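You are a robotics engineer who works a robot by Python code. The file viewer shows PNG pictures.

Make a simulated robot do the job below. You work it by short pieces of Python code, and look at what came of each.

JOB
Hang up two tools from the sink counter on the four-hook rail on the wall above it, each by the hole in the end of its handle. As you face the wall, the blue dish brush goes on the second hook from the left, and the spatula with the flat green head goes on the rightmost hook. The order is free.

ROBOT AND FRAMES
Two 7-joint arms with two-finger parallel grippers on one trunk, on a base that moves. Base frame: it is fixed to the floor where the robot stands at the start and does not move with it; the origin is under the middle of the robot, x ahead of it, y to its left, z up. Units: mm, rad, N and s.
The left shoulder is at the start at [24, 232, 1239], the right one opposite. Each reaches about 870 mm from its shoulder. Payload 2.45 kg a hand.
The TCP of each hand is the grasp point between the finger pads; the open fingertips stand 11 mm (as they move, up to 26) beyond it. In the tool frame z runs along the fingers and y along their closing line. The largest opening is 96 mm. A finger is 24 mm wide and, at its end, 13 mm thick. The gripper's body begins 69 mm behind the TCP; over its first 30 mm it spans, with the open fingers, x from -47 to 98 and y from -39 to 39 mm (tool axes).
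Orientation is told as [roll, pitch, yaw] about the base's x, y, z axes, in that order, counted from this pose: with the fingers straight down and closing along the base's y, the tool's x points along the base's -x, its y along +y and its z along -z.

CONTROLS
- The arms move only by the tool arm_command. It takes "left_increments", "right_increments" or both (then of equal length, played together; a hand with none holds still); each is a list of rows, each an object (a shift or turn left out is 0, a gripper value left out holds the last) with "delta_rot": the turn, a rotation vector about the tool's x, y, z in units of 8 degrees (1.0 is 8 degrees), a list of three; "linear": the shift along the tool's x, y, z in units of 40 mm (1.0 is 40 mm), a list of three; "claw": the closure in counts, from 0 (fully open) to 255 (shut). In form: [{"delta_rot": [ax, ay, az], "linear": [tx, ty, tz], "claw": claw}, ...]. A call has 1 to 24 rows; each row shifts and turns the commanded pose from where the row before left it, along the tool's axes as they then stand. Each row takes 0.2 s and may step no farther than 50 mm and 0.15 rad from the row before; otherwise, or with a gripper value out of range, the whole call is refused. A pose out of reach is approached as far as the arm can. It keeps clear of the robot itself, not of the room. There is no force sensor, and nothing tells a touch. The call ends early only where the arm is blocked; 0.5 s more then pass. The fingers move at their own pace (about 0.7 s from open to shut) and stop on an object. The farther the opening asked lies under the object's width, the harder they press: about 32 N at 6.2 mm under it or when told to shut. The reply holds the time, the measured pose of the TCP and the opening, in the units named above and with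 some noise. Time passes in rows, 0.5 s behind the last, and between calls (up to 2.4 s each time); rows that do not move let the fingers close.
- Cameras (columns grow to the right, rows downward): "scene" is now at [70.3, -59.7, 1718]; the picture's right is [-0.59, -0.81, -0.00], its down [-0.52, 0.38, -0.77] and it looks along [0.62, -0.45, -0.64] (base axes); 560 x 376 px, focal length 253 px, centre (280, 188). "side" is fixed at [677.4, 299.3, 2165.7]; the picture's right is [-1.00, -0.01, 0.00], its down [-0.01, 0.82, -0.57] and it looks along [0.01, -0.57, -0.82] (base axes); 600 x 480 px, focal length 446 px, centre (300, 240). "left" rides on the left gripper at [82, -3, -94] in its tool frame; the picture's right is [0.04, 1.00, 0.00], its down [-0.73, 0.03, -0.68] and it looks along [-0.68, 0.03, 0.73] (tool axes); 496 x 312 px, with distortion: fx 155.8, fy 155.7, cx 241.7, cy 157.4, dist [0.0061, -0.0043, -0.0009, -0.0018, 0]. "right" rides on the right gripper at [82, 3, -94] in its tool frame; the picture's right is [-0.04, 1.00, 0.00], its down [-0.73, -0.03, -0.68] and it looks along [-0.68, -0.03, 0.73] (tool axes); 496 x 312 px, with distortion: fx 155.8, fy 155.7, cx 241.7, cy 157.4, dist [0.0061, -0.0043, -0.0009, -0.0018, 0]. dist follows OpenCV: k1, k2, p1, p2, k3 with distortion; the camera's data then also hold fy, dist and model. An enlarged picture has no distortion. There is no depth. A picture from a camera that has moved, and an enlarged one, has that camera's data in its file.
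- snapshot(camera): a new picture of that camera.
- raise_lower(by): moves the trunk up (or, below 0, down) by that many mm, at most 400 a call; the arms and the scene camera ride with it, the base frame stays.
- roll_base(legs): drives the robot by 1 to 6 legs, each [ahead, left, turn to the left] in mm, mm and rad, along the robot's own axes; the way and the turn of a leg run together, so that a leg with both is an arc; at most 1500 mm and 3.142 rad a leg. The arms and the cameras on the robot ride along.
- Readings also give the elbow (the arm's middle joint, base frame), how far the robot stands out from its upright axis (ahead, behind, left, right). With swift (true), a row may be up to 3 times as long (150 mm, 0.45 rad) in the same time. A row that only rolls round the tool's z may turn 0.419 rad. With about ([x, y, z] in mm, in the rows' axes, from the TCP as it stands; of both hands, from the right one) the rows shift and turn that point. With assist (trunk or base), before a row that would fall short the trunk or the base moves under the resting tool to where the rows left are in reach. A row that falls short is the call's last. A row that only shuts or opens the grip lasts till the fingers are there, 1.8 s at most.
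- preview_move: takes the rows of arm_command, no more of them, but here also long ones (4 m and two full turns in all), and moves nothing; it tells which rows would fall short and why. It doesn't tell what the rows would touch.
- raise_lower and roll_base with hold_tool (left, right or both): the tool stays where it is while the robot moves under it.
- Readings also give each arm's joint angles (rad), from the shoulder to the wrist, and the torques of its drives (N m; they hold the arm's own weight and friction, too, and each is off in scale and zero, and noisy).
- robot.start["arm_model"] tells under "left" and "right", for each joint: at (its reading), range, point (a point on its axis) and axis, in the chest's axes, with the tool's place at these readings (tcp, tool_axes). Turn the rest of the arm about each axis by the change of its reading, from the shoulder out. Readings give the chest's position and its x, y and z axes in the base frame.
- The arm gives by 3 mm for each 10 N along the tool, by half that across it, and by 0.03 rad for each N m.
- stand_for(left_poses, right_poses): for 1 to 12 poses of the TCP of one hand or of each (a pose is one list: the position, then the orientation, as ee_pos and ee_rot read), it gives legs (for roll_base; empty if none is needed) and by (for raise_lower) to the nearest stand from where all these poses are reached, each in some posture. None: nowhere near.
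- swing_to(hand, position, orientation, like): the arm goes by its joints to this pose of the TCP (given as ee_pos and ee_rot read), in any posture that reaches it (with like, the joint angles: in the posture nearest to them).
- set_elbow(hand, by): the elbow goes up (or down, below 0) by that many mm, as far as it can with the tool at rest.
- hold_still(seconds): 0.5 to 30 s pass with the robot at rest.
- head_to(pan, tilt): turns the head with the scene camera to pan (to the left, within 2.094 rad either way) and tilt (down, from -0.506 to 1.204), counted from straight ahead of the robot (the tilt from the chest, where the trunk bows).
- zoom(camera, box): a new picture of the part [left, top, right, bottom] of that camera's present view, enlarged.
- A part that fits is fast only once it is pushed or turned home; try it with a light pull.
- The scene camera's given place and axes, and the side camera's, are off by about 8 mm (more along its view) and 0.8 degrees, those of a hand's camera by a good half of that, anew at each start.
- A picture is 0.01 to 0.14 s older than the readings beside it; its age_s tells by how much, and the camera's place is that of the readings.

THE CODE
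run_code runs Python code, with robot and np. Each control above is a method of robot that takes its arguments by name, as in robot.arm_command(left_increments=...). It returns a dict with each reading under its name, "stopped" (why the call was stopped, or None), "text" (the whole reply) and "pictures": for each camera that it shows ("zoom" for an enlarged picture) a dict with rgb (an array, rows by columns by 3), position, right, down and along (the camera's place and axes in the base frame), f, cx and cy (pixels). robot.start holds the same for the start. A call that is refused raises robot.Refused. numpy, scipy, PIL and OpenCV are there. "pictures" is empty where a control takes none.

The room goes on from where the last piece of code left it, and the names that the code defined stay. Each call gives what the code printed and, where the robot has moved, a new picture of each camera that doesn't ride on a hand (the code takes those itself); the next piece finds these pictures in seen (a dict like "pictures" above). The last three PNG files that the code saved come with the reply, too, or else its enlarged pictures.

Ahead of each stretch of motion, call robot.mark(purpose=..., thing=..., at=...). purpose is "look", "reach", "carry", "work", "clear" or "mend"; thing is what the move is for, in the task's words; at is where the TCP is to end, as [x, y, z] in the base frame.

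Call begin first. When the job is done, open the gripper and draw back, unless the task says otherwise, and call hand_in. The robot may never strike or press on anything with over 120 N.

Request:
begin()

```text
The code runs in /workdir/runs/start0.
t: 0.0
left_ee_pos: [314.2, -4.7, 1515.6]
left_ee_rot: [-0.001, -0.003, 0.001]
left_finger_gap: 95.8
left_joint angles: [2.854, 0.03, -2.044, 0.991, -0.316, 2.007, -2.203]
left_joint torques: [10.72, 5.1, 1.41, -5.88, -0.04, -0.06, -0.06]
left_elbow: [140.1, 213.7, 1563.9]
right_ee_pos: [342.8, -393.5, 997.5]
right_ee_rot: [0.001, 0.002, -0.001]
right_finger_gap: 95.9
right_joint angles: [-0.389, 1.93, 0.115, 2.196, 1.669, -1.129, 0.698]
right_joint torques: [9.79, 9.84, 7.15, -1.21, -0.04, -0.12, 0.03]
right_elbow: [98.9, -554.3, 1339.2]
trunk travel left (down, up): [-406.0, 161.0]
robot x, y, heading: [1.8, 3.5, 0.004]
stands out: [397.0, 305.0, 297.0, 636.0]
chest position: [7.2, -3.8, 1236.4]
chest axes: [[0.9998, 0.0001, -0.0193], [0.0, 1.0, 0.0028], [0.0193, -0.0028, 0.9998]]
head pan, tilt: [-0.628, 0.691]
at 0 s; pictures: scene, side
```

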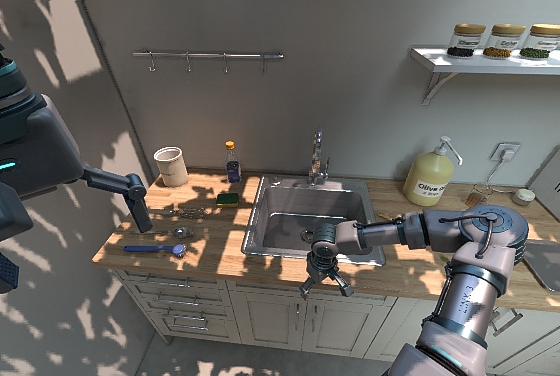

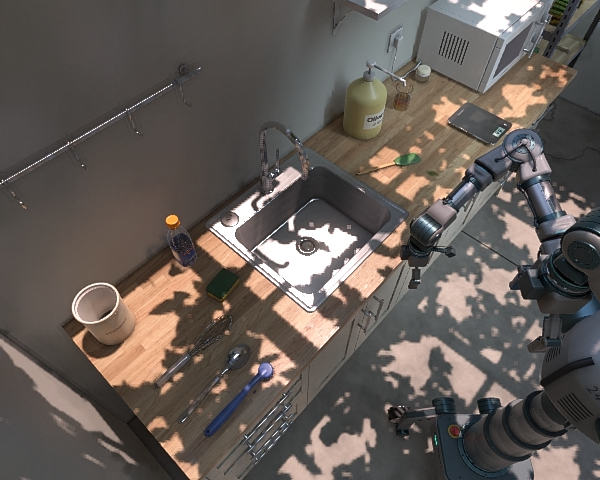

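```python
import json
from PIL import Image
S=robot.start
print(S.keys())
print(S['text'] if 'text' in S else '')
print(S['arm_model'])
for k,v in S['pictures'].items():
    print(k,{a:b for a,b in v.items() if a!='rgb'})
def save(p,name): Image.fromarray(p['rgb']).save(name)
z1=robot.zoom(camera='side',box=[140,300,300,450])['pictures']['zoom']
z2=robot.zoom(camera='side',box=[340,130,440,200])['pictures']['zoom']
z3=robot.zoom(camera='side',box=[0,50,220,220])['pictures']['zoom']
save(z1,'a.png');save(z2,'b.png');save(z3,'c.png')
print({a:b for a,b in z1.items() if a!='rgb'}, z1['rgb'].shape)
```

```text
dict_keys(['stopped', 'text', 't', 'left_ee_pos', 'left_ee_rot', 'left_finger_gap', 'left_joint angles', 'left_joint torques', 'left_elbow', 'right_ee_pos', 'right_ee_rot', 'right_finger_gap', 'right_joint angles', 'right_joint torques', 'right_elbow', 'trunk travel left (down, up)', 'robot x, y, heading', 'stands out', 'chest position', 'chest axes', 'head pan, tilt', 'pictures', 'arm_model'])
t: 0.0
left_ee_pos: [314.2, -4.7, 1515.6]
left_ee_rot: [-0.001, -0.003, 0.001]
left_finger_gap: 95.8
left_joint angles: [2.854, 0.03, -2.044, 0.991, -0.316, 2.007, -2.203]
left_joint torques: [10.72, 5.1, 1.41, -5.88, -0.04, -0.06, -0.06]
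left_elbow: [140.1, 213.7, 1563.9]
right_ee_pos: [342.8, -393.5, 997.5]
right_ee_rot: [0.001, 0.002, -0.001]
right_finger_gap: 95.9
right_joint angles: [-0.389, 1.93, 0.115, 2.196, 1.669, -1.129, 0.698]
right_joint torques: [9.79, 9.84, 7.15, -1.21, -0.04, -0.12, 0.03]
right_elbow: [98.9, -554.3, 1339.2]
trunk travel left (down, up): [-406.0, 161.0]
robot x, y, heading: [1.8, 3.5, 0.004]
stands out: [397.0, 305.0, 297.0, 636.0]
chest position: [7.2, -3.8, 1236.4]
chest axes: [[0.9998, 0.0001, -0.0193], [0.0, 1.0, 0.0028], [0.0193, -0.0028, 0.9998]]
head pan, tilt: [-0.628, 0.691]
{'left': {'at': [2.85344, 0.02967, -2.04378, 0.99187, -0.31573, 2.00748, -2.20313], 'range': [[-1.15192, 2.96706], [-0.40143, 2.56563], [-2.56563, 2.56563], [0.03491, 2.51327], [-2.86234, 2.86234], [-2.00713, 2.00713], [-3.00197, 3.00197]], 'point': [[17.0, 164.9, 0.8], [17.0, 235.8, 0.6], [46.0, 239.2, 99.3], [127.2, 219.8, 326.6], [180.3, 161.7, 397.4], [293.6, 5.0, 492.2], [294.9, 4.6, 437.3]], 'axis': [[-0.0001, -1.0, 0.0028], [-0.9595, 0.0008, 0.2818], [-0.2817, -0.0323, -0.959], [0.8504, 0.4545, -0.2651], [-0.5261, 0.7275, -0.4404], [0.8061, 0.5916, 0.0143], [-0.0231, 0.0073, 0.9997]], 'slides': [False, False, False, False, False, False, False], 'tcp': [298.4, 3.5, 285.7], 'tool_axes': [[-0.9997, -0.0008, -0.0231], [-0.0006, 1.0, -0.0073], [0.0231, -0.0073, -0.9997]]}, 'right': {'at': [-0.38956, 1.93033, 0.11449, 2.19632, 1.66766, -1.12853, 0.69883], 'range': [[-1.15192, 2.96706], [-0.40143, 2.56563], [-2.56563, 2.56563], [0.03491, 2.51327], [-2.86234, 2.86234], [-2.00713, 2.00713], [-3.00197, 3.00197]], 'point': [[17.0, -158.0, 1.7], [17.0, -228.9, 1.9], [30.6, -325.2, 35.7], [91.7, -548.7, 106.2], [183.2, -512.3, 67.2], [334.1, -387.5, -22.4], [335.3, -387.7, -77.4]], 'axis': [[-0.0001,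 -1.0, 0.0028], [-0.926, 0.0011, 0.3775], [0.1328, -0.9351, 0.3285], [0.2452, 0.3521, 0.9033], [0.7008, 0.5794, -0.4161], [0.6431, -0.7656, 0.0168], [0.0208, -0.0045, -0.9998]], 'slides': [False, False, False, False, False, False, False], 'tcp': [338.4, -388.4, -229.0], 'tool_axes': [[-0.9998, 0.0, -0.0208], [0.0001, 1.0, -0.0045], [0.0208, -0.0045, -0.9998]]}}
scene {'position': array([  70.3,  -59.7, 1718. ]), 'right': array([-5.884e-01, -8.086e-01, -8.000e-04]), 'down': array([-0.5178,  0.3776, -0.7677]), 'along': array([ 0.6211, -0.4513, -0.6408]), 'f': 252.6, 'cx': 280.0, 'cy': 188.0, 'age_s': 0.094}
right {'position': array([ 261.7, -391.7, 1091.7]), 'right': array([0.0396, 0.9992, 0.0014]), 'down': array([ 0.7328, -0.03  ,  0.6798]), 'along': array([ 0.6792, -0.0259, -0.7334]), 'f': 155.8, 'cx': 241.7, 'cy': 157.4, 'fy': 155.7, 'dist': array([ 0.0061, -0.0043, -0.0009, -0.0018,  0.    ]), 'model': 'radial', 'age_s': 0.085}
left {'position': array([ 232.8,   -9.2, 1609.5]), 'right': array([-0.0413,  0.9992, -0.0016]), 'down': array([0.7325, 0.0313, 0.6801]), 'along': array([ 0.6795,  0.0269, -0.7332]), 'f': 155.8, 'cx': 241.7, 'cy': 157.4, 'fy': 155.7, 'dist': array([ 0.0061, -0.0043, -0.0009, -0.0018,  0.    ]), 'model': 'radial', 'age_s': 0.102}
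side {'position': array([ 677.4,  299.3, 2165.7]), 'right': array([-0.9999, -0.0101,  0.    ]), 'down': array([-0.0083,  0.8205, -0.5716]), 'along': array([ 0.0058, -0.5715, -0.8206]), 'f': 445.5, 'cx': 300.0, 'cy': 240.0, 'age_s': 0.109}
{'position': array([ 677.4,  299.3, 2165.7]), 'right': array([-0.9999, -0.0101,  0.    ]), 'down': array([-0.0083,  0.8205, -0.5716]), 'along': array([ 0.0058, -0.5715, -0.8206]), 'f': 1425.7, 'cx': 556.0, 'cy': -192.0, 'age_s': 0.109} (480, 600, 3)
at 0 s; pictures: a.png, b.png, c.png
```

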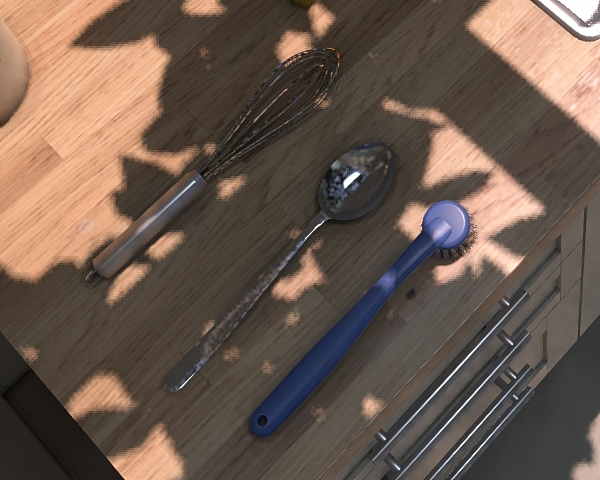

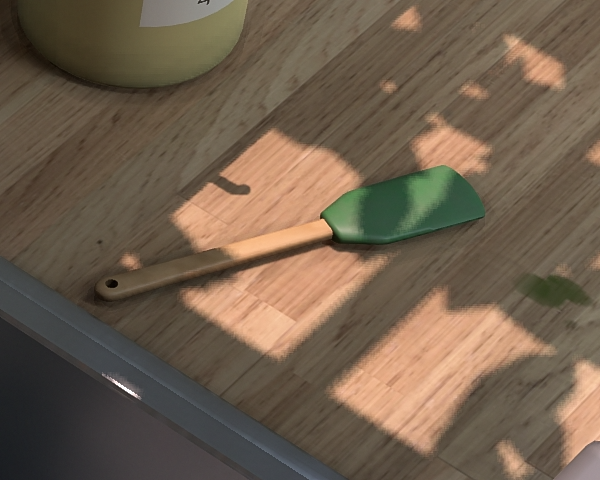

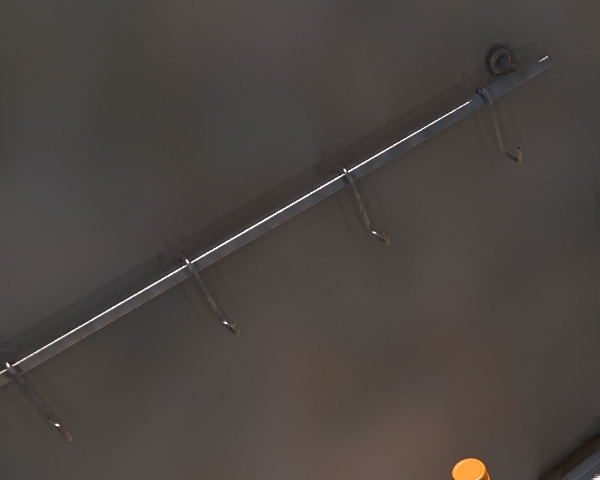

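```python
s1=robot.zoom(camera='scene',box=[110,195,215,270])['pictures']['zoom']
s2=robot.zoom(camera='scene',box=[125,35,215,95])['pictures']['zoom']
s3=robot.zoom(camera='scene',box=[205,35,295,95])['pictures']['zoom']
save(s1,'a.png');save(s2,'b.png');save(s3,'c.png')
for s in (s1,s2,s3): print({a:b for a,b in s.items() if a!='rgb'}, s['rgb'].shape)
```

```text
{'position': array([  70.3,  -59.7, 1718. ]), 'right': array([-5.884e-01, -8.086e-01, -8.000e-04]), 'down': array([-0.5178,  0.3776, -0.7677]), 'along': array([ 0.6211, -0.4513, -0.6408]), 'f': 1266.3, 'cx': 869.1, 'cy': -35.1, 'age_s': 0.094} (376, 560, 3)
{'position': array([  70.3,  -59.7, 1718. ]), 'right': array([-5.884e-01, -8.086e-01, -8.000e-04]), 'down': array([-0.5178,  0.3776, -0.7677]), 'along': array([ 0.6211, -0.4513, -0.6408]), 'f': 1571.7, 'cx': 964.4, 'cy': 953.3, 'age_s': 0.094} (376, 560, 3)
{'position': array([  70.3,  -59.7, 1718. ]), 'right': array([-5.884e-01, -8.086e-01, -8.000e-04]), 'down': array([-0.5178,  0.3776, -0.7677]), 'along': array([ 0.6211, -0.4513, -0.6408]), 'f': 1571.7, 'cx': 466.7, 'cy': 953.3, 'age_s': 0.094} (376, 560, 3)
at 0 s; pictures: a.png, b.png, c.png
```

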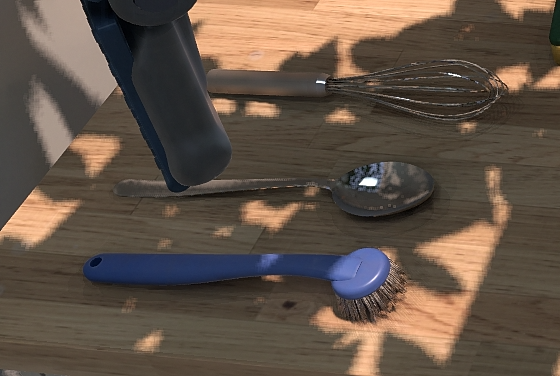

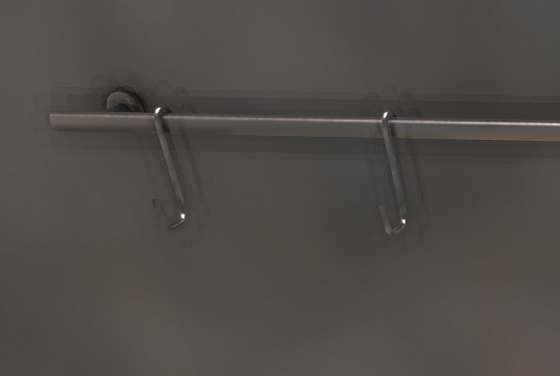

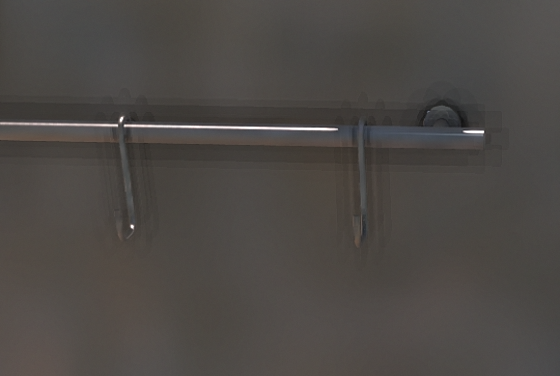

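```python
import cv2
def ray(p,u,v):
    x=(u-p['cx'])/p['f']; y=(v-p['cy'])/p.get('fy',p['f'])
    if 'dist' in p and p.get('dist') is not None:
        K=np.array([[p['f'],0,p['cx']],[0,p.get('fy',p['f']),p['cy']],[0,0,1]])
        x,y=cv2.undistortPoints(np.array([[[u,v]]],float),K,np.array(p['dist'],float))[0,0]
    d=np.array(p['right'])*x+np.array(p['down'])*y+np.array(p['along'])
    return np.array(p['position'],float),d/np.linalg.norm(d)
def tri(*rs):
    A=np.zeros((3,3));b=np.zeros(3)
    for o,d in rs:
        M=np.eye(3)-np.outer(d,d);A+=M;b+=M@o
    P=np.linalg.solve(A,b)
    return P,[float(np.linalg.norm(np.cross(P-o,d))) for o,d in rs]
def onz(r,z):
    o,d=r; return o+d*(z-o[2])/d[2]
def proj(p,P):
    q=np.array(P,float)-p['position']; z=q@p['along']
    return np.array([p['cx']+p['f']*(q@p['right'])/z,p['cy']+p.get('fy',p['f'])*(q@p['down'])/z])
np.set_printoptions(precision=3,suppress=True)
print('brush hole',tri(ray(z1,262,420),ray(s1,95,262)))
print('brush head',tri(ray(z1,447,222),ray(s1,361,272)))
print('spoon end',tri(ray(z1,172,388),ray(s1,114,189)))
print('whisk',tri(ray(z1,201,176),ray(s1,328,84)))
print('h1 top',tri(ray(z3,8,365),ray(s2,159,110)))
print('h2 top',tri(ray(z3,187,261),ray(s2,386,115)))
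print('h3 top',tri(ray(z3,344,170),ray(s3,122,118)))
print('h4 top',tri(ray(z3,481,90),ray(s3,362,121)))
print('rail end',tri(ray(z3,549,62),ray(s3,485,139)))
def Z(cam,box): return robot.zoom(camera=cam,box=box)['pictures']['zoom']
def enh(p,g=1.0):
    a=p['rgb'].astype(float); lo,hi=np.percentile(a,0.2),np.percentile(a,99.8)
    return (np.clip((a-lo)/(hi-lo),0,1)**g*255).astype(np.uint8)
h2s=Z('side',[52,130,112,178]); h4s=Z('side',[155,65,215,113])
h2c=Z('scene',[160,46,215,83]); h4c=Z('scene',[236,46,291,83])
Image.fromarray(np.hstack([enh(h2s),enh(h4s)])).save('a.png')
Image.fromarray(np.hstack([enh(h2c),enh(h4c)])).save('b.png')
```

```text
brush hole (array([915.599,  57.465, 918.965]), [12.97130322945802, 12.971303229458178])
brush head (array([ 772.928, -104.165,  932.505]), [12.137119228118449, 12.137119228118344])
spoon end (array([996.068,  31.178, 909.443]), [12.77540551748289, 12.775405517483033])
whisk (array([ 997.782, -148.177,  922.49 ]), [10.933499711016381, 10.933499711016365])
h1 top (array([1286.192, -305.925, 1489.687]), [4.751103740767475, 4.751103740767694])
h2 top (array([1187.935, -419.25 , 1489.141]), [4.351655238343424, 4.351655238343379])
h3 top (array([1089.474, -533.688, 1488.904]), [3.0221450418482636, 3.0221450418481726])
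h4 top (array([ 992.67 , -650.184, 1487.65 ]), [1.1424554214218414, 1.1424554214215217])
rail end (array([ 940.338, -707.125, 1478.716]), [0.4760966615934621, 0.4760966615933096])
at 0 s; pictures: a.png, b.png
```

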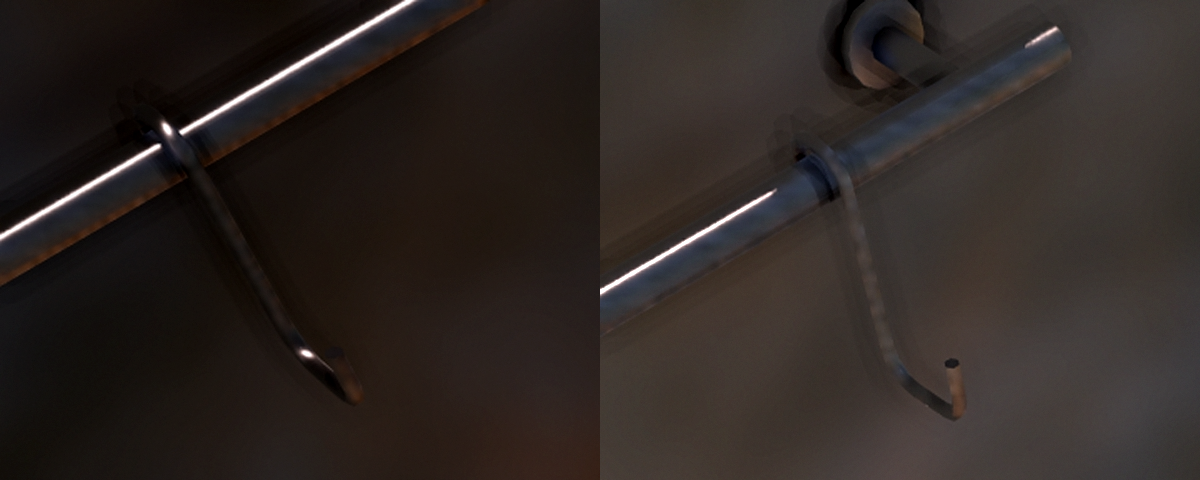

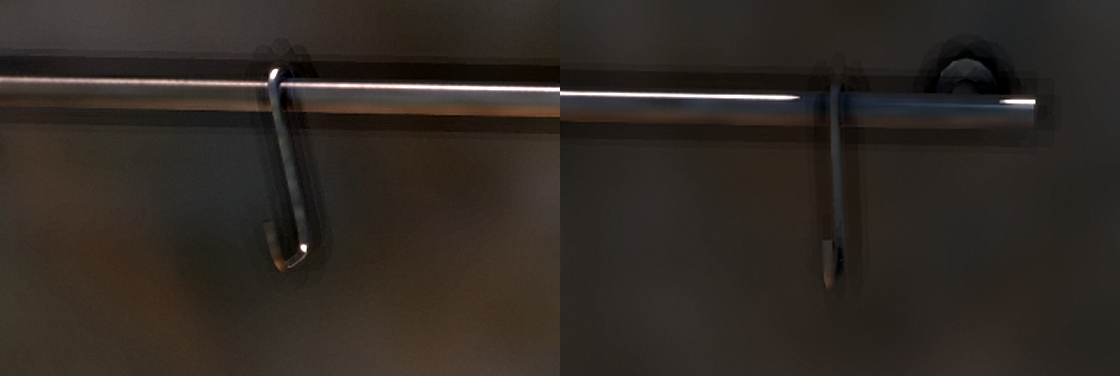

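```python
L0=robot.snapshot(camera='left')['pictures']['left']; R0=robot.snapshot(camera='right')['pictures']['right']
def up(a,k): return cv2.resize(a,None,fx=k,fy=k,interpolation=cv2.INTER_CUBIC)
Image.fromarray(up(L0['rgb'],2)).save('a.png');Image.fromarray(up(R0['rgb'],2)).save('b.png')
for n,(a,b) in dict(h2tip=((337,352),(267,223)),h2low=((353,397),(282,266)),h2bend=((305,354),(304,249)),h2top=((165,124),(277,71))).items():
    print(n,tri(ray(h2s,*a),ray(h2c,*b)))
for n,(a,b) in dict(h4tip=((352,363),(267,241)),h4low=((359,413),(269,284)),h4bend=((298,372),(279,262)),h4top=((218,150),(276,83))).items():
    print(n,tri(ray(h4s,*a),ray(h4c,*b)))
```

```text
h2tip (array([1161.584, -395.533, 1444.102]), [4.751662203313946, 4.751662203313889])
h2low (array([1165.804, -398.821, 1426.62 ]), [4.562006848352579, 4.562006848352631])
h2bend (array([1180.747, -413.04 , 1426.86 ]), [3.7127786737436486, 3.712778673743593])
h2top (array([1188.006, -419.912, 1489.811]), [4.024243643035693, 4.024243643035681])
h4tip (array([ 964.107, -625.577, 1441.854]), [2.335612033420672, 2.3356120334205537])
h4low (array([ 965.754, -626.659, 1425.61 ]), [2.2943402885546744, 2.2943402885546442])
h4bend (array([ 983.564, -642.496, 1426.682]), [1.5912376207343257, 1.591237620733991])
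h4top (array([ 991.252, -649.036, 1488.347]), [1.2323202911845856, 1.2323202911843139])
at 0 s; pictures: a.png, b.png
```

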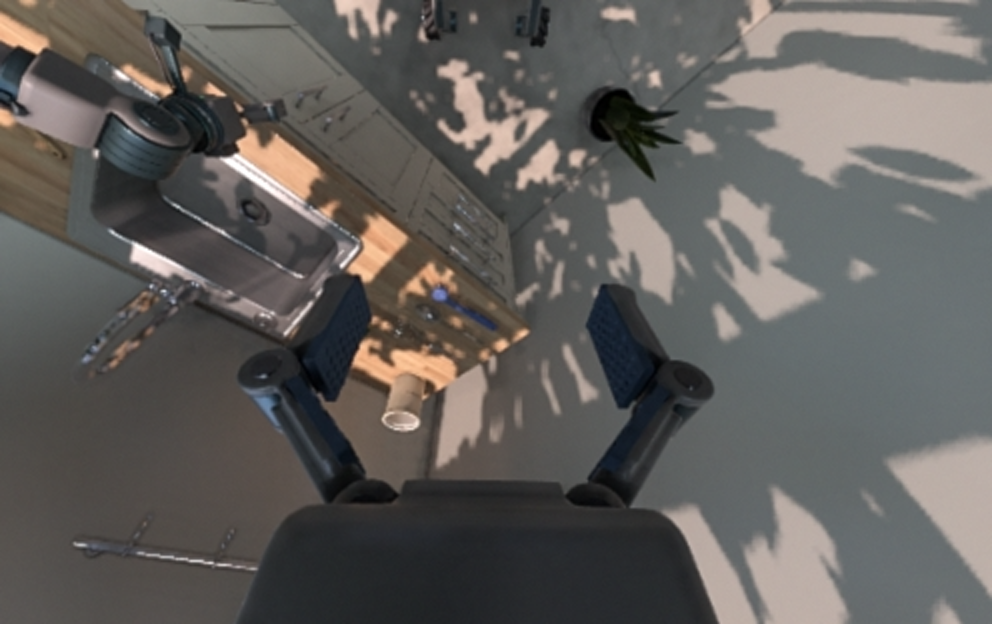

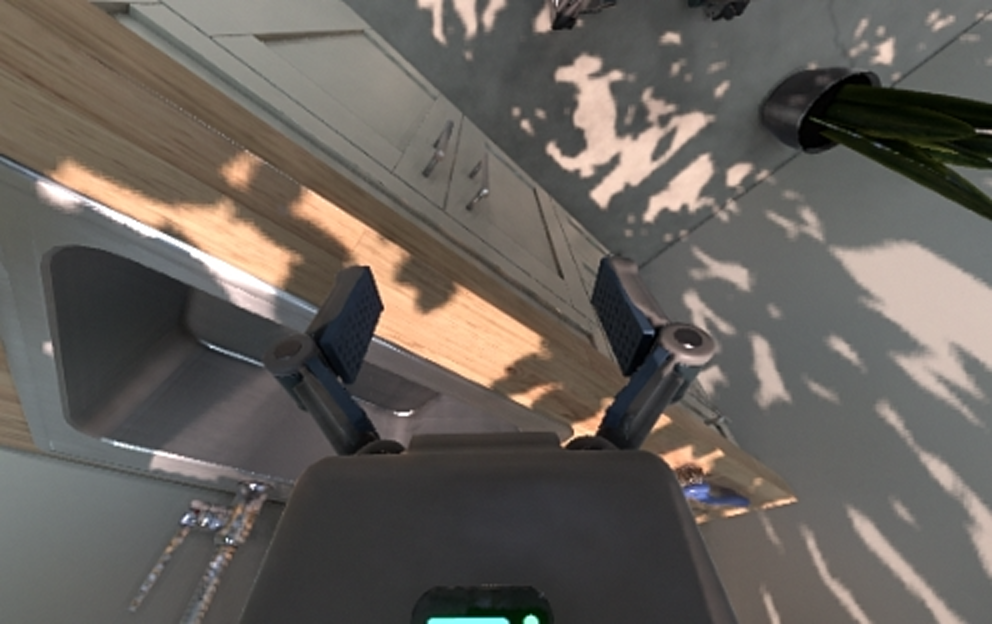

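```python
TH=np.arctan2(-0.649,0.761)
EA=np.array([np.cos(TH),np.sin(TH),0]);EL=np.array([-np.sin(TH),np.cos(TH),0]);EZ=np.array([0,0,1.])
RW=np.stack([EA,EL,EZ],1)
def W(P): return RW.T@np.array(P,float)
def B(w): return RW@np.array(w,float)
def mosaic(cam,box,k=4):
    # sharp mosaic of zoom tiles -> one pinhole picture
    base=robot.snapshot(camera=cam)['pictures'][cam]
    H,Wd=base['rgb'].shape[:2]
    l,t,r,b=box
    out=np.zeros((int((b-t)*k),int((r-l)*k),3),np.uint8)
    P=dict(base); P.pop('dist',None);P.pop('fy',None);P['f']=base['f']*k;P['cx']=(base['cx']-l)*k;P['cy']=(base['cy']-t)*k
    tw,th=Wd/k,H/k
    for y in np.arange(t,b,th*0.92):
        for x in np.arange(l,r,tw*0.92):
            x0=min(x,Wd-tw);y0=min(y,H-th)
            z=Z(cam,[int(x0),int(y0),int(x0+tw),int(y0+th)])
            s=P['f']/z['f']
            M=np.array([[s,0,P['cx']-s*z['cx']+0.5*(s-1)],[0,s,P['cy']-s*z['cy']+0.5*(s-1)]])
            w=cv2.warpAffine(z['rgb'],M,out.shape[1::-1],flags=cv2.INTER_LINEAR)
            m=cv2.warpAffine(np.ones(z['rgb'].shape[:2],np.float32),M,out.shape[1::-1])>0.999
            out[m]=w[m]
    P['rgb']=out
    return P
def ortho(p,z,ar,lr,res=1.0):
    # rows: a decreasing, columns: l decreasing (as facing the wall)
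    A,Lg=np.meshgrid(np.arange(ar[1],ar[0],-res),np.arange(lr[1],lr[0],-res),indexing='ij')
    P=A[...,None]*EA+Lg[...,None]*EL+z*EZ-p['position']
    d=P@p['along']
    u=p['cx']+p['f']*(P@p['right'])/d; v=p['cy']+p.get('fy',p['f'])*(P@p['down'])/d
    u[d<=0]=-99
    return cv2.remap(p['rgb'],(u-0.5).astype(np.float32),(v-0.5).astype(np.float32),cv2.INTER_LINEAR)
SD=mosaic('side',[0,0,600,480],4)
SC=mosaic('scene',[80,20,560,376],4)
o1=ortho(SD,900,(400,1300),(-900,900),1.5);o2=ortho(SC,900,(400,1300),(-900,900),1.5)
Image.fromarray(np.vstack([o1,o2])).save('a.png')
Image.fromarray(SD['rgb'][1300:1920,1400:2400]).save('b.png')
print('spat hole',W(onz(ray(z2,111,285),908)),'neck',W(onz(ray(z2,328,228),908)),'end',W(onz(ray(z2,470,190),905)))
```

```text
spat hole [ 934.363 -379.747  908.   ] neck [ 858.046 -513.286  908.   ] end [ 808.205 -606.724  905.   ]
at 0 s; pictures: a.png, b.png
```

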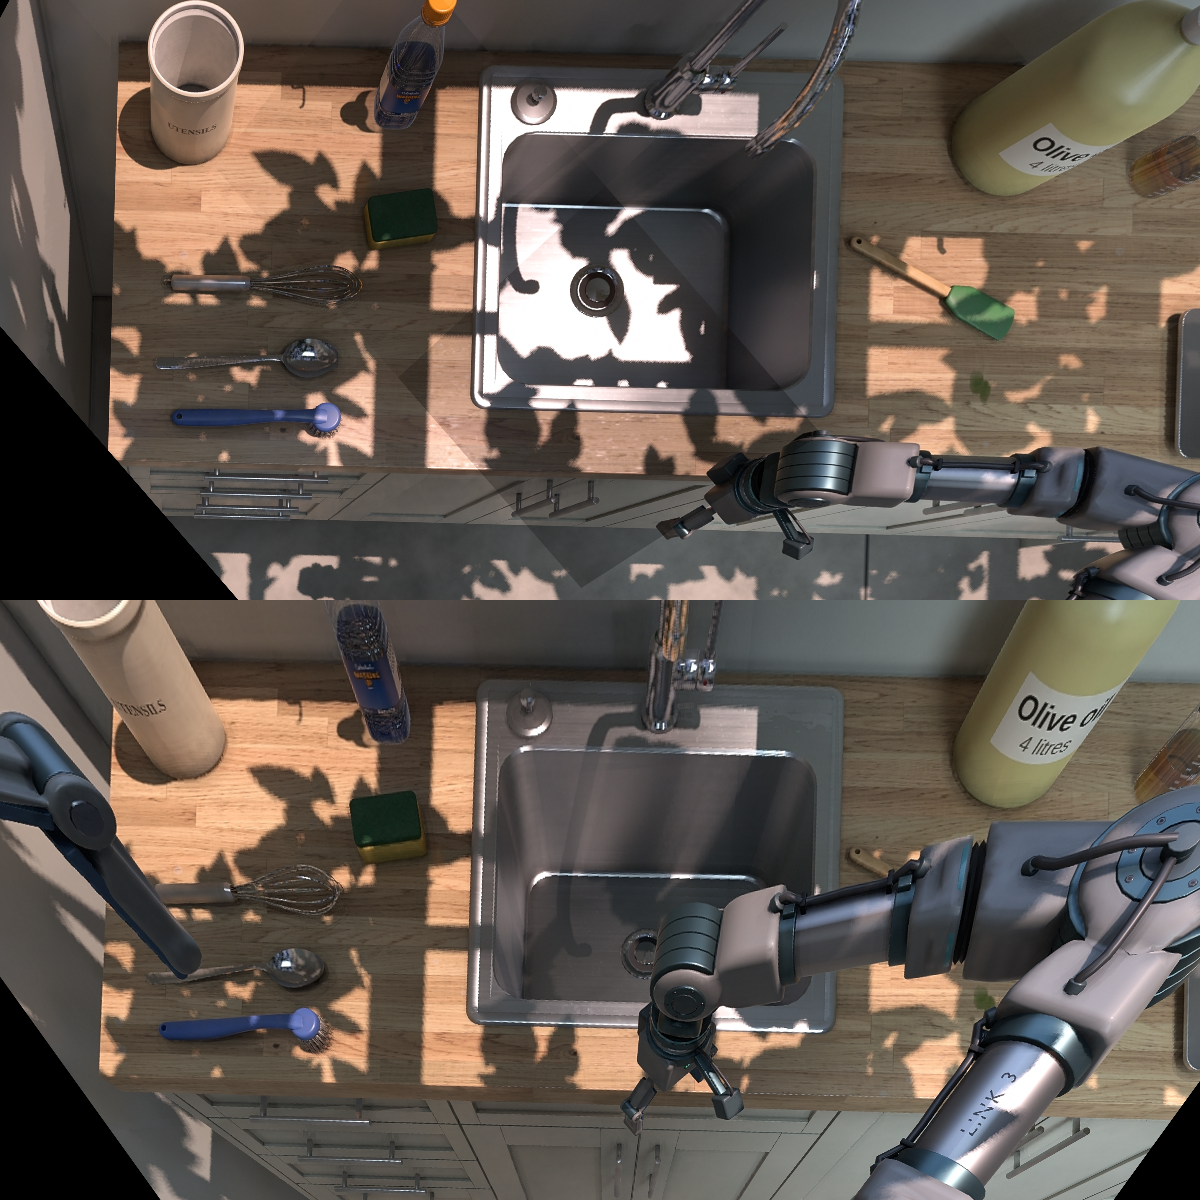

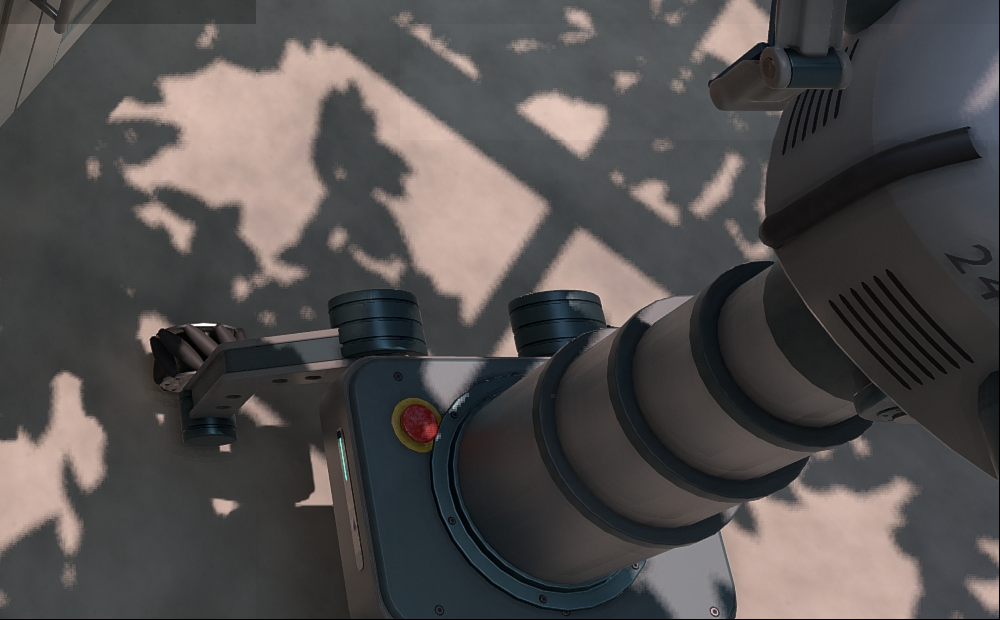

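```python
LC=mosaic('left',[0,0,496,312],4); RC=mosaic('right',[0,0,496,312],4)
print({a:b for a,b in LC.items() if a!='rgb'})
o3=ortho(LC,900,(400,1300),(-900,900),1.5);o4=ortho(RC,900,(400,1300),(-900,900),1.5)
Image.fromarray(np.vstack([o3,o4])).save('a.png')
Image.fromarray(LC['rgb']).save('b.png')
```

```text
{'position': array([ 232.8,   -9.2, 1609.5]), 'right': array([-0.041,  0.999, -0.002]), 'down': array([0.733, 0.031, 0.68 ]), 'along': array([ 0.679,  0.027, -0.733]), 'f': 623.2, 'cx': 966.8, 'cy': 629.6, 'model': 'radial', 'age_s': 0.102}
at 0 s; pictures: a.png, b.png
```

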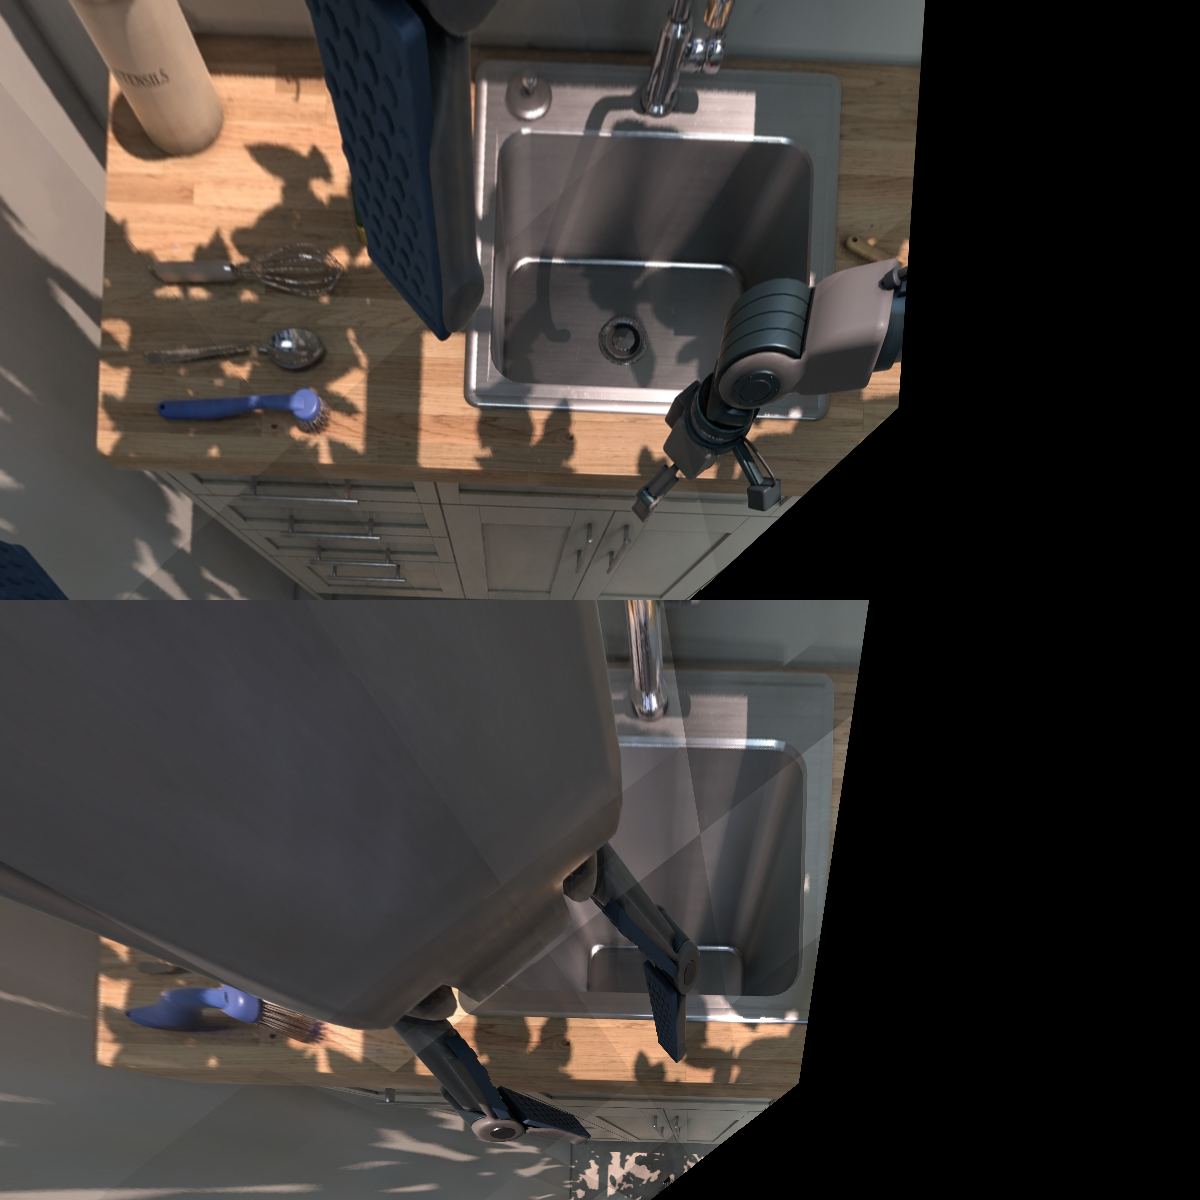

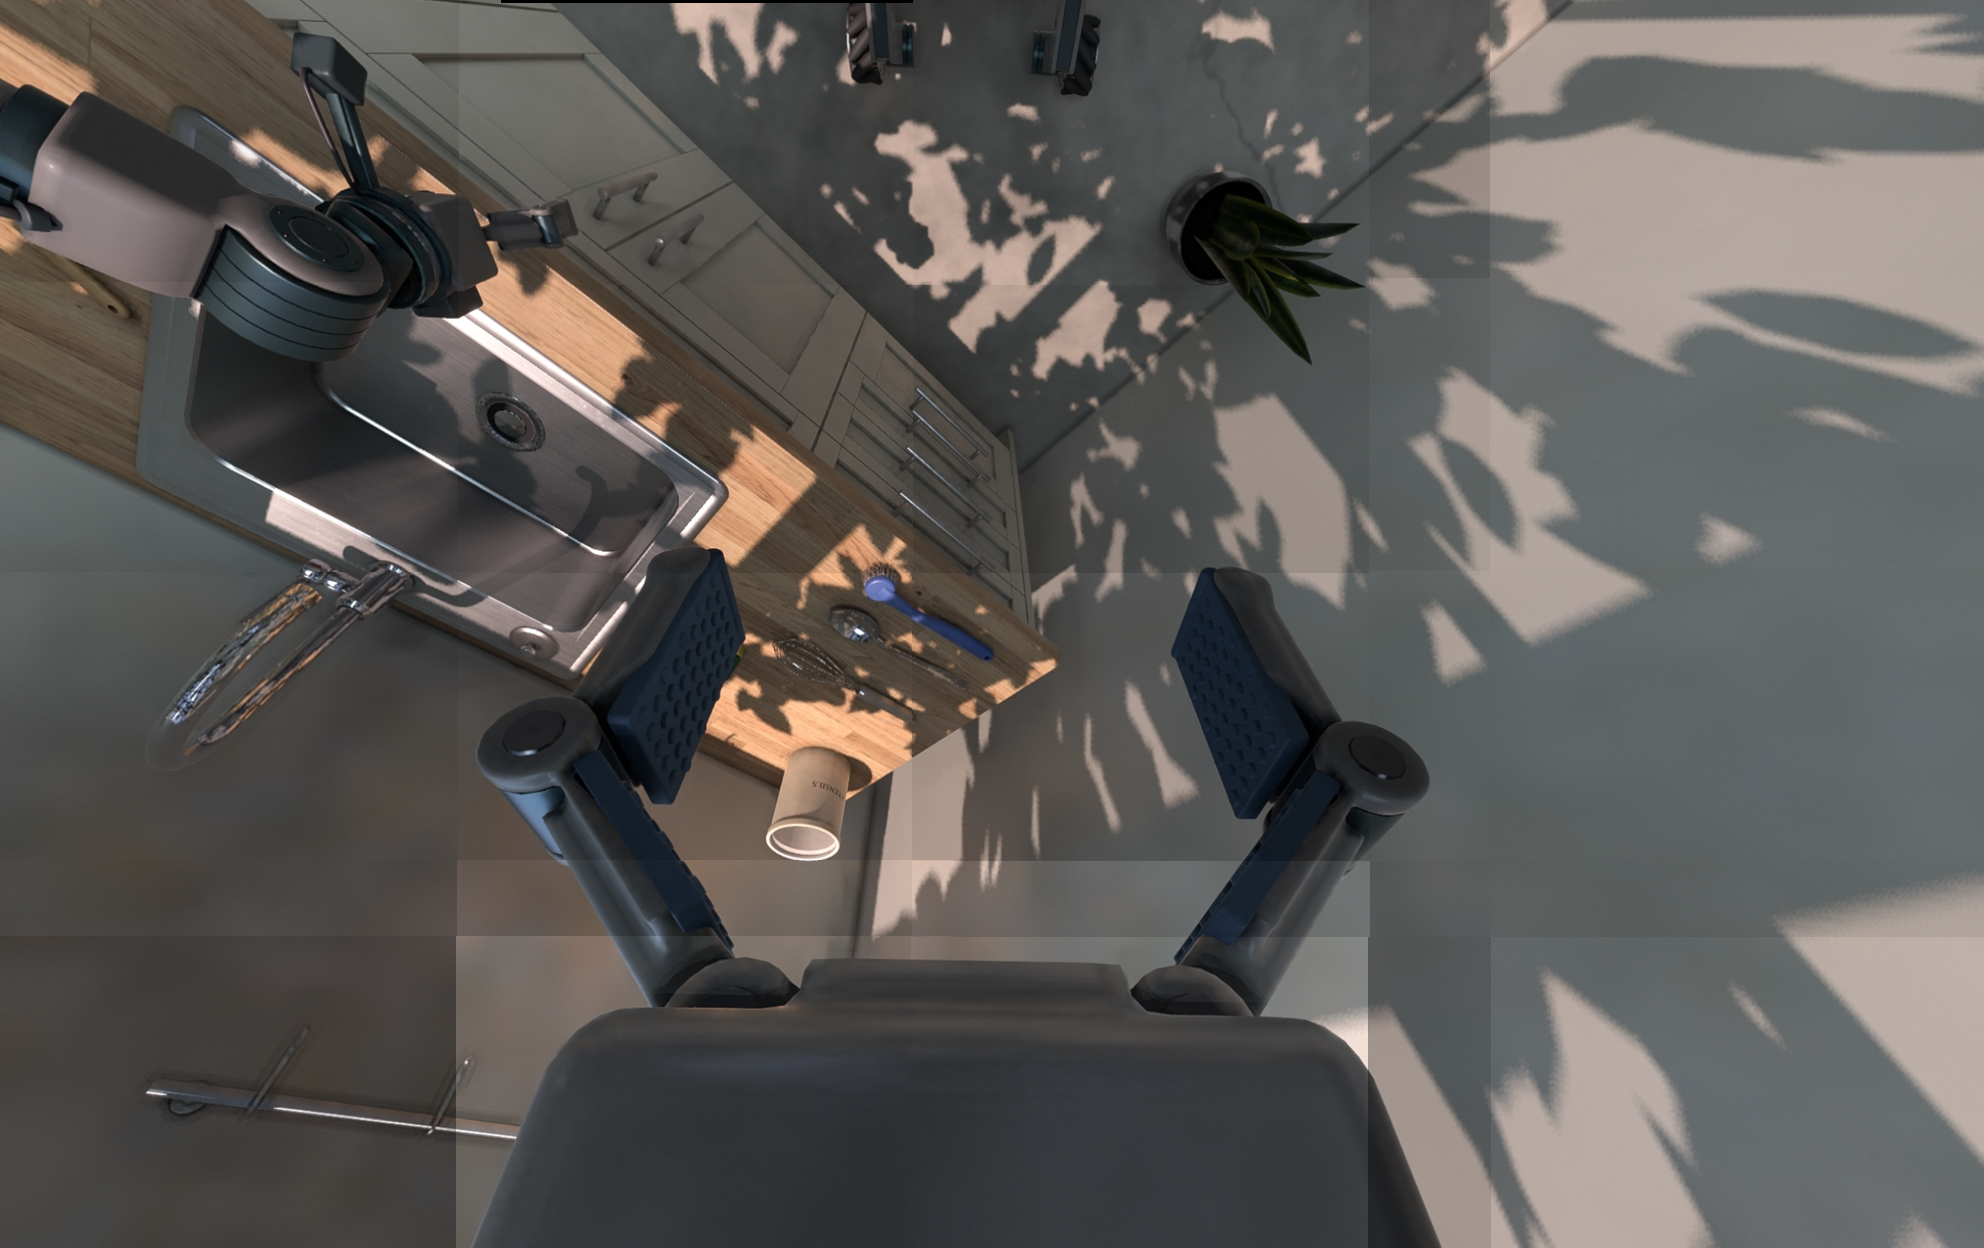

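```python
from scipy.spatial.transform import Rotation as Rot
from scipy.optimize import least_squares
def gray(o):
    g=np.log(o.astype(np.float32).mean(2)+15)
    return g-cv2.GaussianBlur(g,(0,0),12)
def plane_match(pa,pb,z,ar,lr,res=1.0,ps=24,sr=35,step=35,thr=0.8,mask=None):
    oa=ortho(pa,z,ar,lr,res);ob=ortho(pb,z,ar,lr,res)
    ga=cv2.GaussianBlur(gray(oa),(0,0),1.2);gb=cv2.GaussianBlur(gray(ob),(0,0),1.2)
    out=[]
    for i in range(ps+sr,ga.shape[0]-ps-sr,step):
        for j in range(ps+sr,ga.shape[1]-ps-sr,step):
            a=ar[1]-i*res;l=lr[1]-j*res
            if mask is not None and not mask(a,l): continue
            t=ga[i-ps:i+ps+1,j-ps:j+ps+1]
            if oa[i-ps:i+ps+1,j-ps:j+ps+1].sum(2).min()==0: continue
            gx=np.gradient(t);Mx=np.array([[np.mean(gx[0]**2),np.mean(gx[0]*gx[1])],[np.mean(gx[0]*gx[1]),np.mean(gx[1]**2)]])
            ev=np.linalg.eigvalsh(Mx)
            if ev[0]<0.15*ev[1]: continue
            r=cv2.matchTemplate(gb[i-ps-sr:i+ps+sr+1,j-ps-sr:j+ps+sr+1],t,cv2.TM_CCOEFF_NORMED)
            y,x=np.unravel_index(r.argmax(),r.shape)
            if r[y,x]<thr or y in(0,2*sr) or x in (0,2*sr): continue
            dy=0.5*(r[y-1,x]-r[y+1,x])/(r[y-1,x]-2*r[y,x]+r[y+1,x]);dx=0.5*(r[y,x-1]-r[y,x+1])/(r[y,x-1]-2*r[y,x]+r[y,x+1])
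            Pa=B([a,l,z]);Pb=B([a-(y+dy-sr)*res,l-(x+dx-sr)*res,z])
            out.append((proj(pa,Pa),proj(pb,Pb),Pa,Pb))
    return out
def cmask(a,l):
    if a<620 or a>1170 or l>715: return False
    if -385<l<225 and a>655: return False
    if 380<l<680 and a<920: return False
    if a>1000 and (l>520 or l<-500 or 250<l<370): return False
    if 220<l<390 and 880<a<1040: return False
    return True
pics={'side':SD,'scene':SC,'left':LC,'right':RC}
MM={}
for a,b in [('side','scene'),('side','left'),('side','right'),('scene','left'),('left','right'),('scene','right')]:
    MM[a,b]=plane_match(pics[a],pics[b],900,(520,1280),(-1000,820),mask=cmask,step=22)
    d=np.array([W(m[3]-m[2]) for m in MM[a,b]])
    print(a,b,len(d),np.median(d,0) if len(d) else None)
bz=Z('right',[325,218,405,268]); save(bz,'a.png')
bl=Z('left',[195,125,275,175]); save(bl,'b.png')
```

```text
side scene 219 [-23.17    5.965   0.   ]
side left 176 [ 5.389 10.851  0.   ]
side right 48 [-8.802 14.321  0.   ]
scene left 168 [28.008  4.084  0.   ]
left right 47 [-9.193  1.284  0.   ]
scene right 34 [14.647  6.492  0.   ]
at 0 s; pictures: a.png, b.png
```

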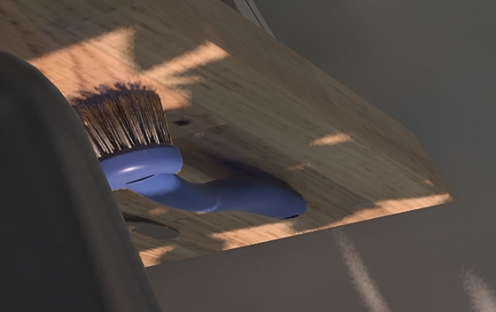

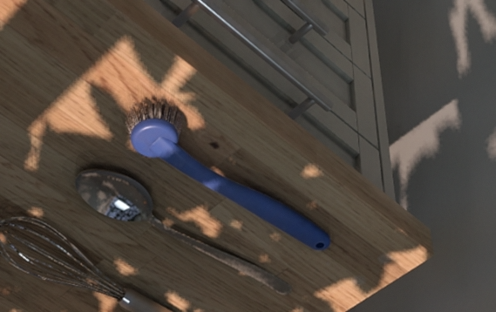

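```python
CAL={k:np.zeros(6) for k in ('side','scene','left','right')}
def corr(p,c):
    R=np.stack([p['right'],p['down'],p['along']],1)
    u,_,vt=np.linalg.svd(R);R=u@vt
    q=dict(p); q['position']=p['position']+R@c[:3]
    R2=R@Rot.from_rotvec(c[3:]).as_matrix()
    q['right'],q['down'],q['along']=R2.T
    return q
def rays(p,uv):
    uv=np.atleast_2d(uv)
    d=np.outer((uv[:,0]-p['cx'])/p['f'],p['right'])+np.outer((uv[:,1]-p['cy'])/p['f'],p['down'])+p['along']
    return d/np.linalg.norm(d,axis=1)[:,None]
def projs(p,P):
    q=np.atleast_2d(P)-p['position'];z=q@p['along']
    return np.stack([p['cx']+p['f']*(q@p['right'])/z,p['cy']+p['f']*(q@p['down'])/z],1)
SIG={'side':np.array([4,4,7,.008,.008,.008]),'scene':np.array([4,4,7,.008,.008,.008]),'left':np.array([2.5,2.5,4,.005,.005,.005]),'right':np.array([2.5,2.5,4,.005,.005,.005])}
names=list(CAL)
PTS=[ # off-plane points: list of (cam, pic, u, v)
 [('side',z3,8,365),('scene',s2,159,110)],
 [('side',h2s,165,124),('scene',h2c,277,71)],
 [('side',z3,344,170),('scene',s3,122,118)],
 [('side',h4s,352,363),('scene',h4c,267,241),('left',LC,306,1027)],
 [('side',h4s,465,44),('scene',h4c,475,112),('left',LC,147,1089)],
]
def resid(x):
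    C={n:x[6*i:6*i+6] for i,n in enumerate(names)};z=x[24]
    r=[]
    for (a,b),ms in MM.items():
        if not ms: continue
        pa=corr(pics[a],C[a]);pb=corr(pics[b],C[b])
        ua=np.array([m[0] for m in ms]);ub=np.array([m[1] for m in ms])
        d=rays(pa,ua);P=pa['position']+d*((z-pa['position'][2])/d[:,2])[:,None]
        r.append(((projs(pb,P)-ub)/1.0).ravel())
    for obs in PTS:
        ps=[corr(p,C[c]) for c,p,u,v in obs]
        P,_=tri(*[ray(p,o[2],o[3]) for p,o in zip(ps,obs)])
        for p,o in zip(ps,obs): r.append((proj(p,P)-o[2:])/p['f']/0.001)
    pr=np.concatenate([C[n]/SIG[n] for n in names])
    r=np.concatenate(r)
    r=np.sign(r)*np.sqrt(np.log1p(r**2))
    return np.concatenate([r,pr])
x0=np.zeros(25);x0[24]=900
sol=least_squares(resid,x0,x_scale=np.concatenate([SIG[n] for n in names]+[[5]]))
cov=np.linalg.inv(sol.jac.T@sol.jac)
for i,n in enumerate(names): CAL[n]=sol.x[6*i:6*i+6];print(n,CAL[n][:3],np.degrees(CAL[n][3:]))
print('z',sol.x[24],np.sqrt(cov[24,24]),np.median(abs(sol.fun)), sol.fun[-24-24:-24])
def C(cam,p): return corr(p,CAL[cam])
def T(*obs):
    P,e=tri(*[ray(C(c,p),u,v) for c,p,u,v in obs]); return P,np.round(e,1)
for n,(a,b) in dict(h2tip=((337,352),(267,223)),h2low=((353,397),(282,266)),h2bend=((305,354),(304,249)),h2top=((165,124),(277,71))).items():
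    P,e=T(('side',h2s,*a),('scene',h2c,*b));print(n,W(P),e)
for n,(a,b) in dict(h4tip=((352,363),(267,241)),h4low=((359,413),(269,284)),h4bend=((298,372),(279,262)),h4top=((218,150),(276,83))).items():
    P,e=T(('side',h4s,*a),('scene',h4c,*b));print(n,W(P),e)
for o in PTS: print(W(T(*o)[0]))
P,e=T(('side',z1,262,420),('scene',s1,95,262),('left',bl,320,244));print('brush hole',W(P),e)
P,e=T(('side',z1,447,222),('scene',s1,361,272),('left',bl,154,139));print('brush head',W(P),e)
```

```text
side [-1.76   1.961 -6.276] [-0.161  0.323  0.293]
scene [-3.035  0.142 20.153] [0.571 0.059 0.309]
left [ 1.581 -3.418 -4.91 ] [ 0.183  0.099 -0.176]
right [-2.291  2.378 -2.719] [-0.252  0.064  0.196]
z 910.6965340658317 3.0352536332073625 0.24573341116152977 [-0.004 -0.153 -0.081  0.114 -0.002  0.137  0.075 -0.113 -0.015  0.21
  0.124 -0.19  -0.846  1.573  1.643  2.028 -2.189  2.416  0.392 -0.451
  0.853  0.062  1.733 -0.186]
h2tip [1140.734  448.761 1444.569] [0.4 0.4]
h2low [1145.732  448.999 1427.435] [0.1 0.1]
h2bend [1166.04   447.813 1427.867] [0.8 0.8]
h2top [1176.983  447.207 1489.878] [0.1 0.1]
h4tip [1131.79   148.181 1444.498] [0.3 0.3]
h4low [1133.449  148.53  1428.648] [0.1 0.1]
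h4bend [1157.019  147.998 1429.828] [0.6 0.6]
h4top [1168.108  147.582 1490.167] [0.4 0.4]
[1181.117  597.792 1489.197]
[1176.983  447.207 1489.878]
[1172.058  297.387 1489.76 ]
[1138.643  146.006 1435.52 ]
[1163.757   71.228 1482.318]
brush hole [664.081 636.204 923.716] [0.7 1.5 1.5]
brush head [656.183 421.544 942.718] [0.8 0.7 0.5]
at 0 s; pictures: none, as the robot has not moved
```

```python
PTS[3]=[('side',h4s,352,363),('scene',h4c,267,241)]
sol=least_squares(resid,sol.x,x_scale=np.concatenate([SIG[n] for n in names]+[[5]]))
cov=np.linalg.inv(sol.jac.T@sol.jac)
for i,n in enumerate(names): CAL[n]=sol.x[6*i:6*i+6];print(n,CAL[n][:3],np.degrees(CAL[n][3:]))
ZC=sol.x[24];print('z',ZC,np.sqrt(cov[24,24]))
p1=T(*PTS[0])[0];p4=T(('side',h4s,218,150),('scene',h4c,276,83))[0]
d=p1-p4;TH=np.arctan2(d[1],d[0])-np.pi/2;print('TH',TH)
EA=np.array([np.cos(TH),np.sin(TH),0]);EL=np.array([-np.sin(TH),np.cos(TH),0]);RW=np.stack([EA,EL,EZ],1)
for n,(a,b) in dict(h2tip=((337,352),(267,223)),h2low=((353,397),(282,266)),h2bend=((305,354),(304,249)),h2top=((165,124),(277,71))).items():
    P,e=T(('side',h2s,*a),('scene',h2c,*b));print(n,W(P),e)
for n,(a,b) in dict(h4tip=((352,363),(267,241)),h4low=((359,413),(269,284)),h4bend=((298,372),(279,262)),h4top=((218,150),(276,83))).items():
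    P,e=T(('side',h4s,*a),('scene',h4c,*b));print(n,W(P),e)
Lc=C('left',LC)
for n,uv in dict(wallfloor1=(1025,470),wallfloor2=(1560,8),plant=(1215,228),cab1=(1010,428),cab2=(560,5),wheelL=(1090,95),wheelR=(870,83)).items():
    P=onz(ray(Lc,*uv),0 if 'wheel' not in n else 50);print(n,P,W(P))
o1=ortho(C('side',SD),ZC,(400,1300),(-900,900),1.5);o2=ortho(C('scene',SC),ZC,(400,1300),(-900,900),1.5)
def grid(o,ar,lr,res,st=100):
    o=o.copy()
    for a in np.arange(np.ceil(ar[0]/st)*st,ar[1],st):
        y=int((ar[1]-a)/res);cv2.line(o,(0,y),(o.shape[1],y),(255,255,0),1);cv2.putText(o,str(int(a)),(2,y-2),0,0.4,(255,255,255),1)
    for l in np.arange(np.ceil(lr[0]/st)*st,lr[1],st):
        x=int((lr[1]-l)/res);cv2.line(o,(x,0),(x,o.shape[0]),(255,255,0),1);cv2.putText(o,str(int(l)),(x+2,12),0,0.4,(255,255,255),1)
    return o
Image.fromarray(grid(o1,(400,1300),(-900,900),1.5)).save('a.png')
of=ortho(Lc,0,(-600,900),(-600,1200),2); Image.fromarray(grid(of,(-600,900),(-600,1200),2)).save('b.png')
of=ortho(C('side',SD),0,(-800,900),(-1500,900),2.5); Image.fromarray(grid(of,(-800,900),(-1500,900),2.5,200)).save('c.png')
```

```text
side [-1.739  1.979 -6.286] [-0.16   0.322  0.294]
scene [-3.039  0.151 20.144] [0.572 0.06  0.309]
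left [ 1.578 -3.405 -4.901] [ 0.184  0.099 -0.175]
right [-2.299  2.376 -2.72 ] [-0.252  0.064  0.196]
z 910.6916247049782 3.0350084715946175
TH -0.7350344754555695
h2tip [1127.291  481.536 1444.577] [0.4 0.4]
h2low [1132.28   481.918 1427.443] [0.1 0.1]
h2bend [1152.614  481.32  1427.875] [0.8 0.8]
h2top [1163.57   481.03  1489.887] [0.1 0.1]
h4tip [1127.033  180.82  1444.51 ] [0.3 0.3]
h4low [1128.681  181.217 1428.659] [0.1 0.1]
h4bend [1152.258  181.366 1429.839] [0.6 0.6]
h4top [1163.352  181.271 1490.18 ] [0.4 0.4]
wallfloor1 [1085.889  192.335    0.   ] [676.539 870.887   0.   ]
wallfloor2 [ 115.133 1069.021    0.   ] [-631.492  870.217    0.   ]
plant [482.256 547.149   0.   ] [ -9.185 729.286   0.   ]
cab1 [963.145 138.282   0.   ] [621.735 748.476   0.   ]
cab2 [ 192.797 -758.121    0.   ] [ 651.424 -433.087    0.   ]
wheelL [272.118 224.91   50.   ] [ 51.032 349.326  50.   ]
wheelR [ 273.618 -192.06    50.   ] [331.77  41.02  50.  ]
at 0 s; pictures: a.png, b.png, c.png
```

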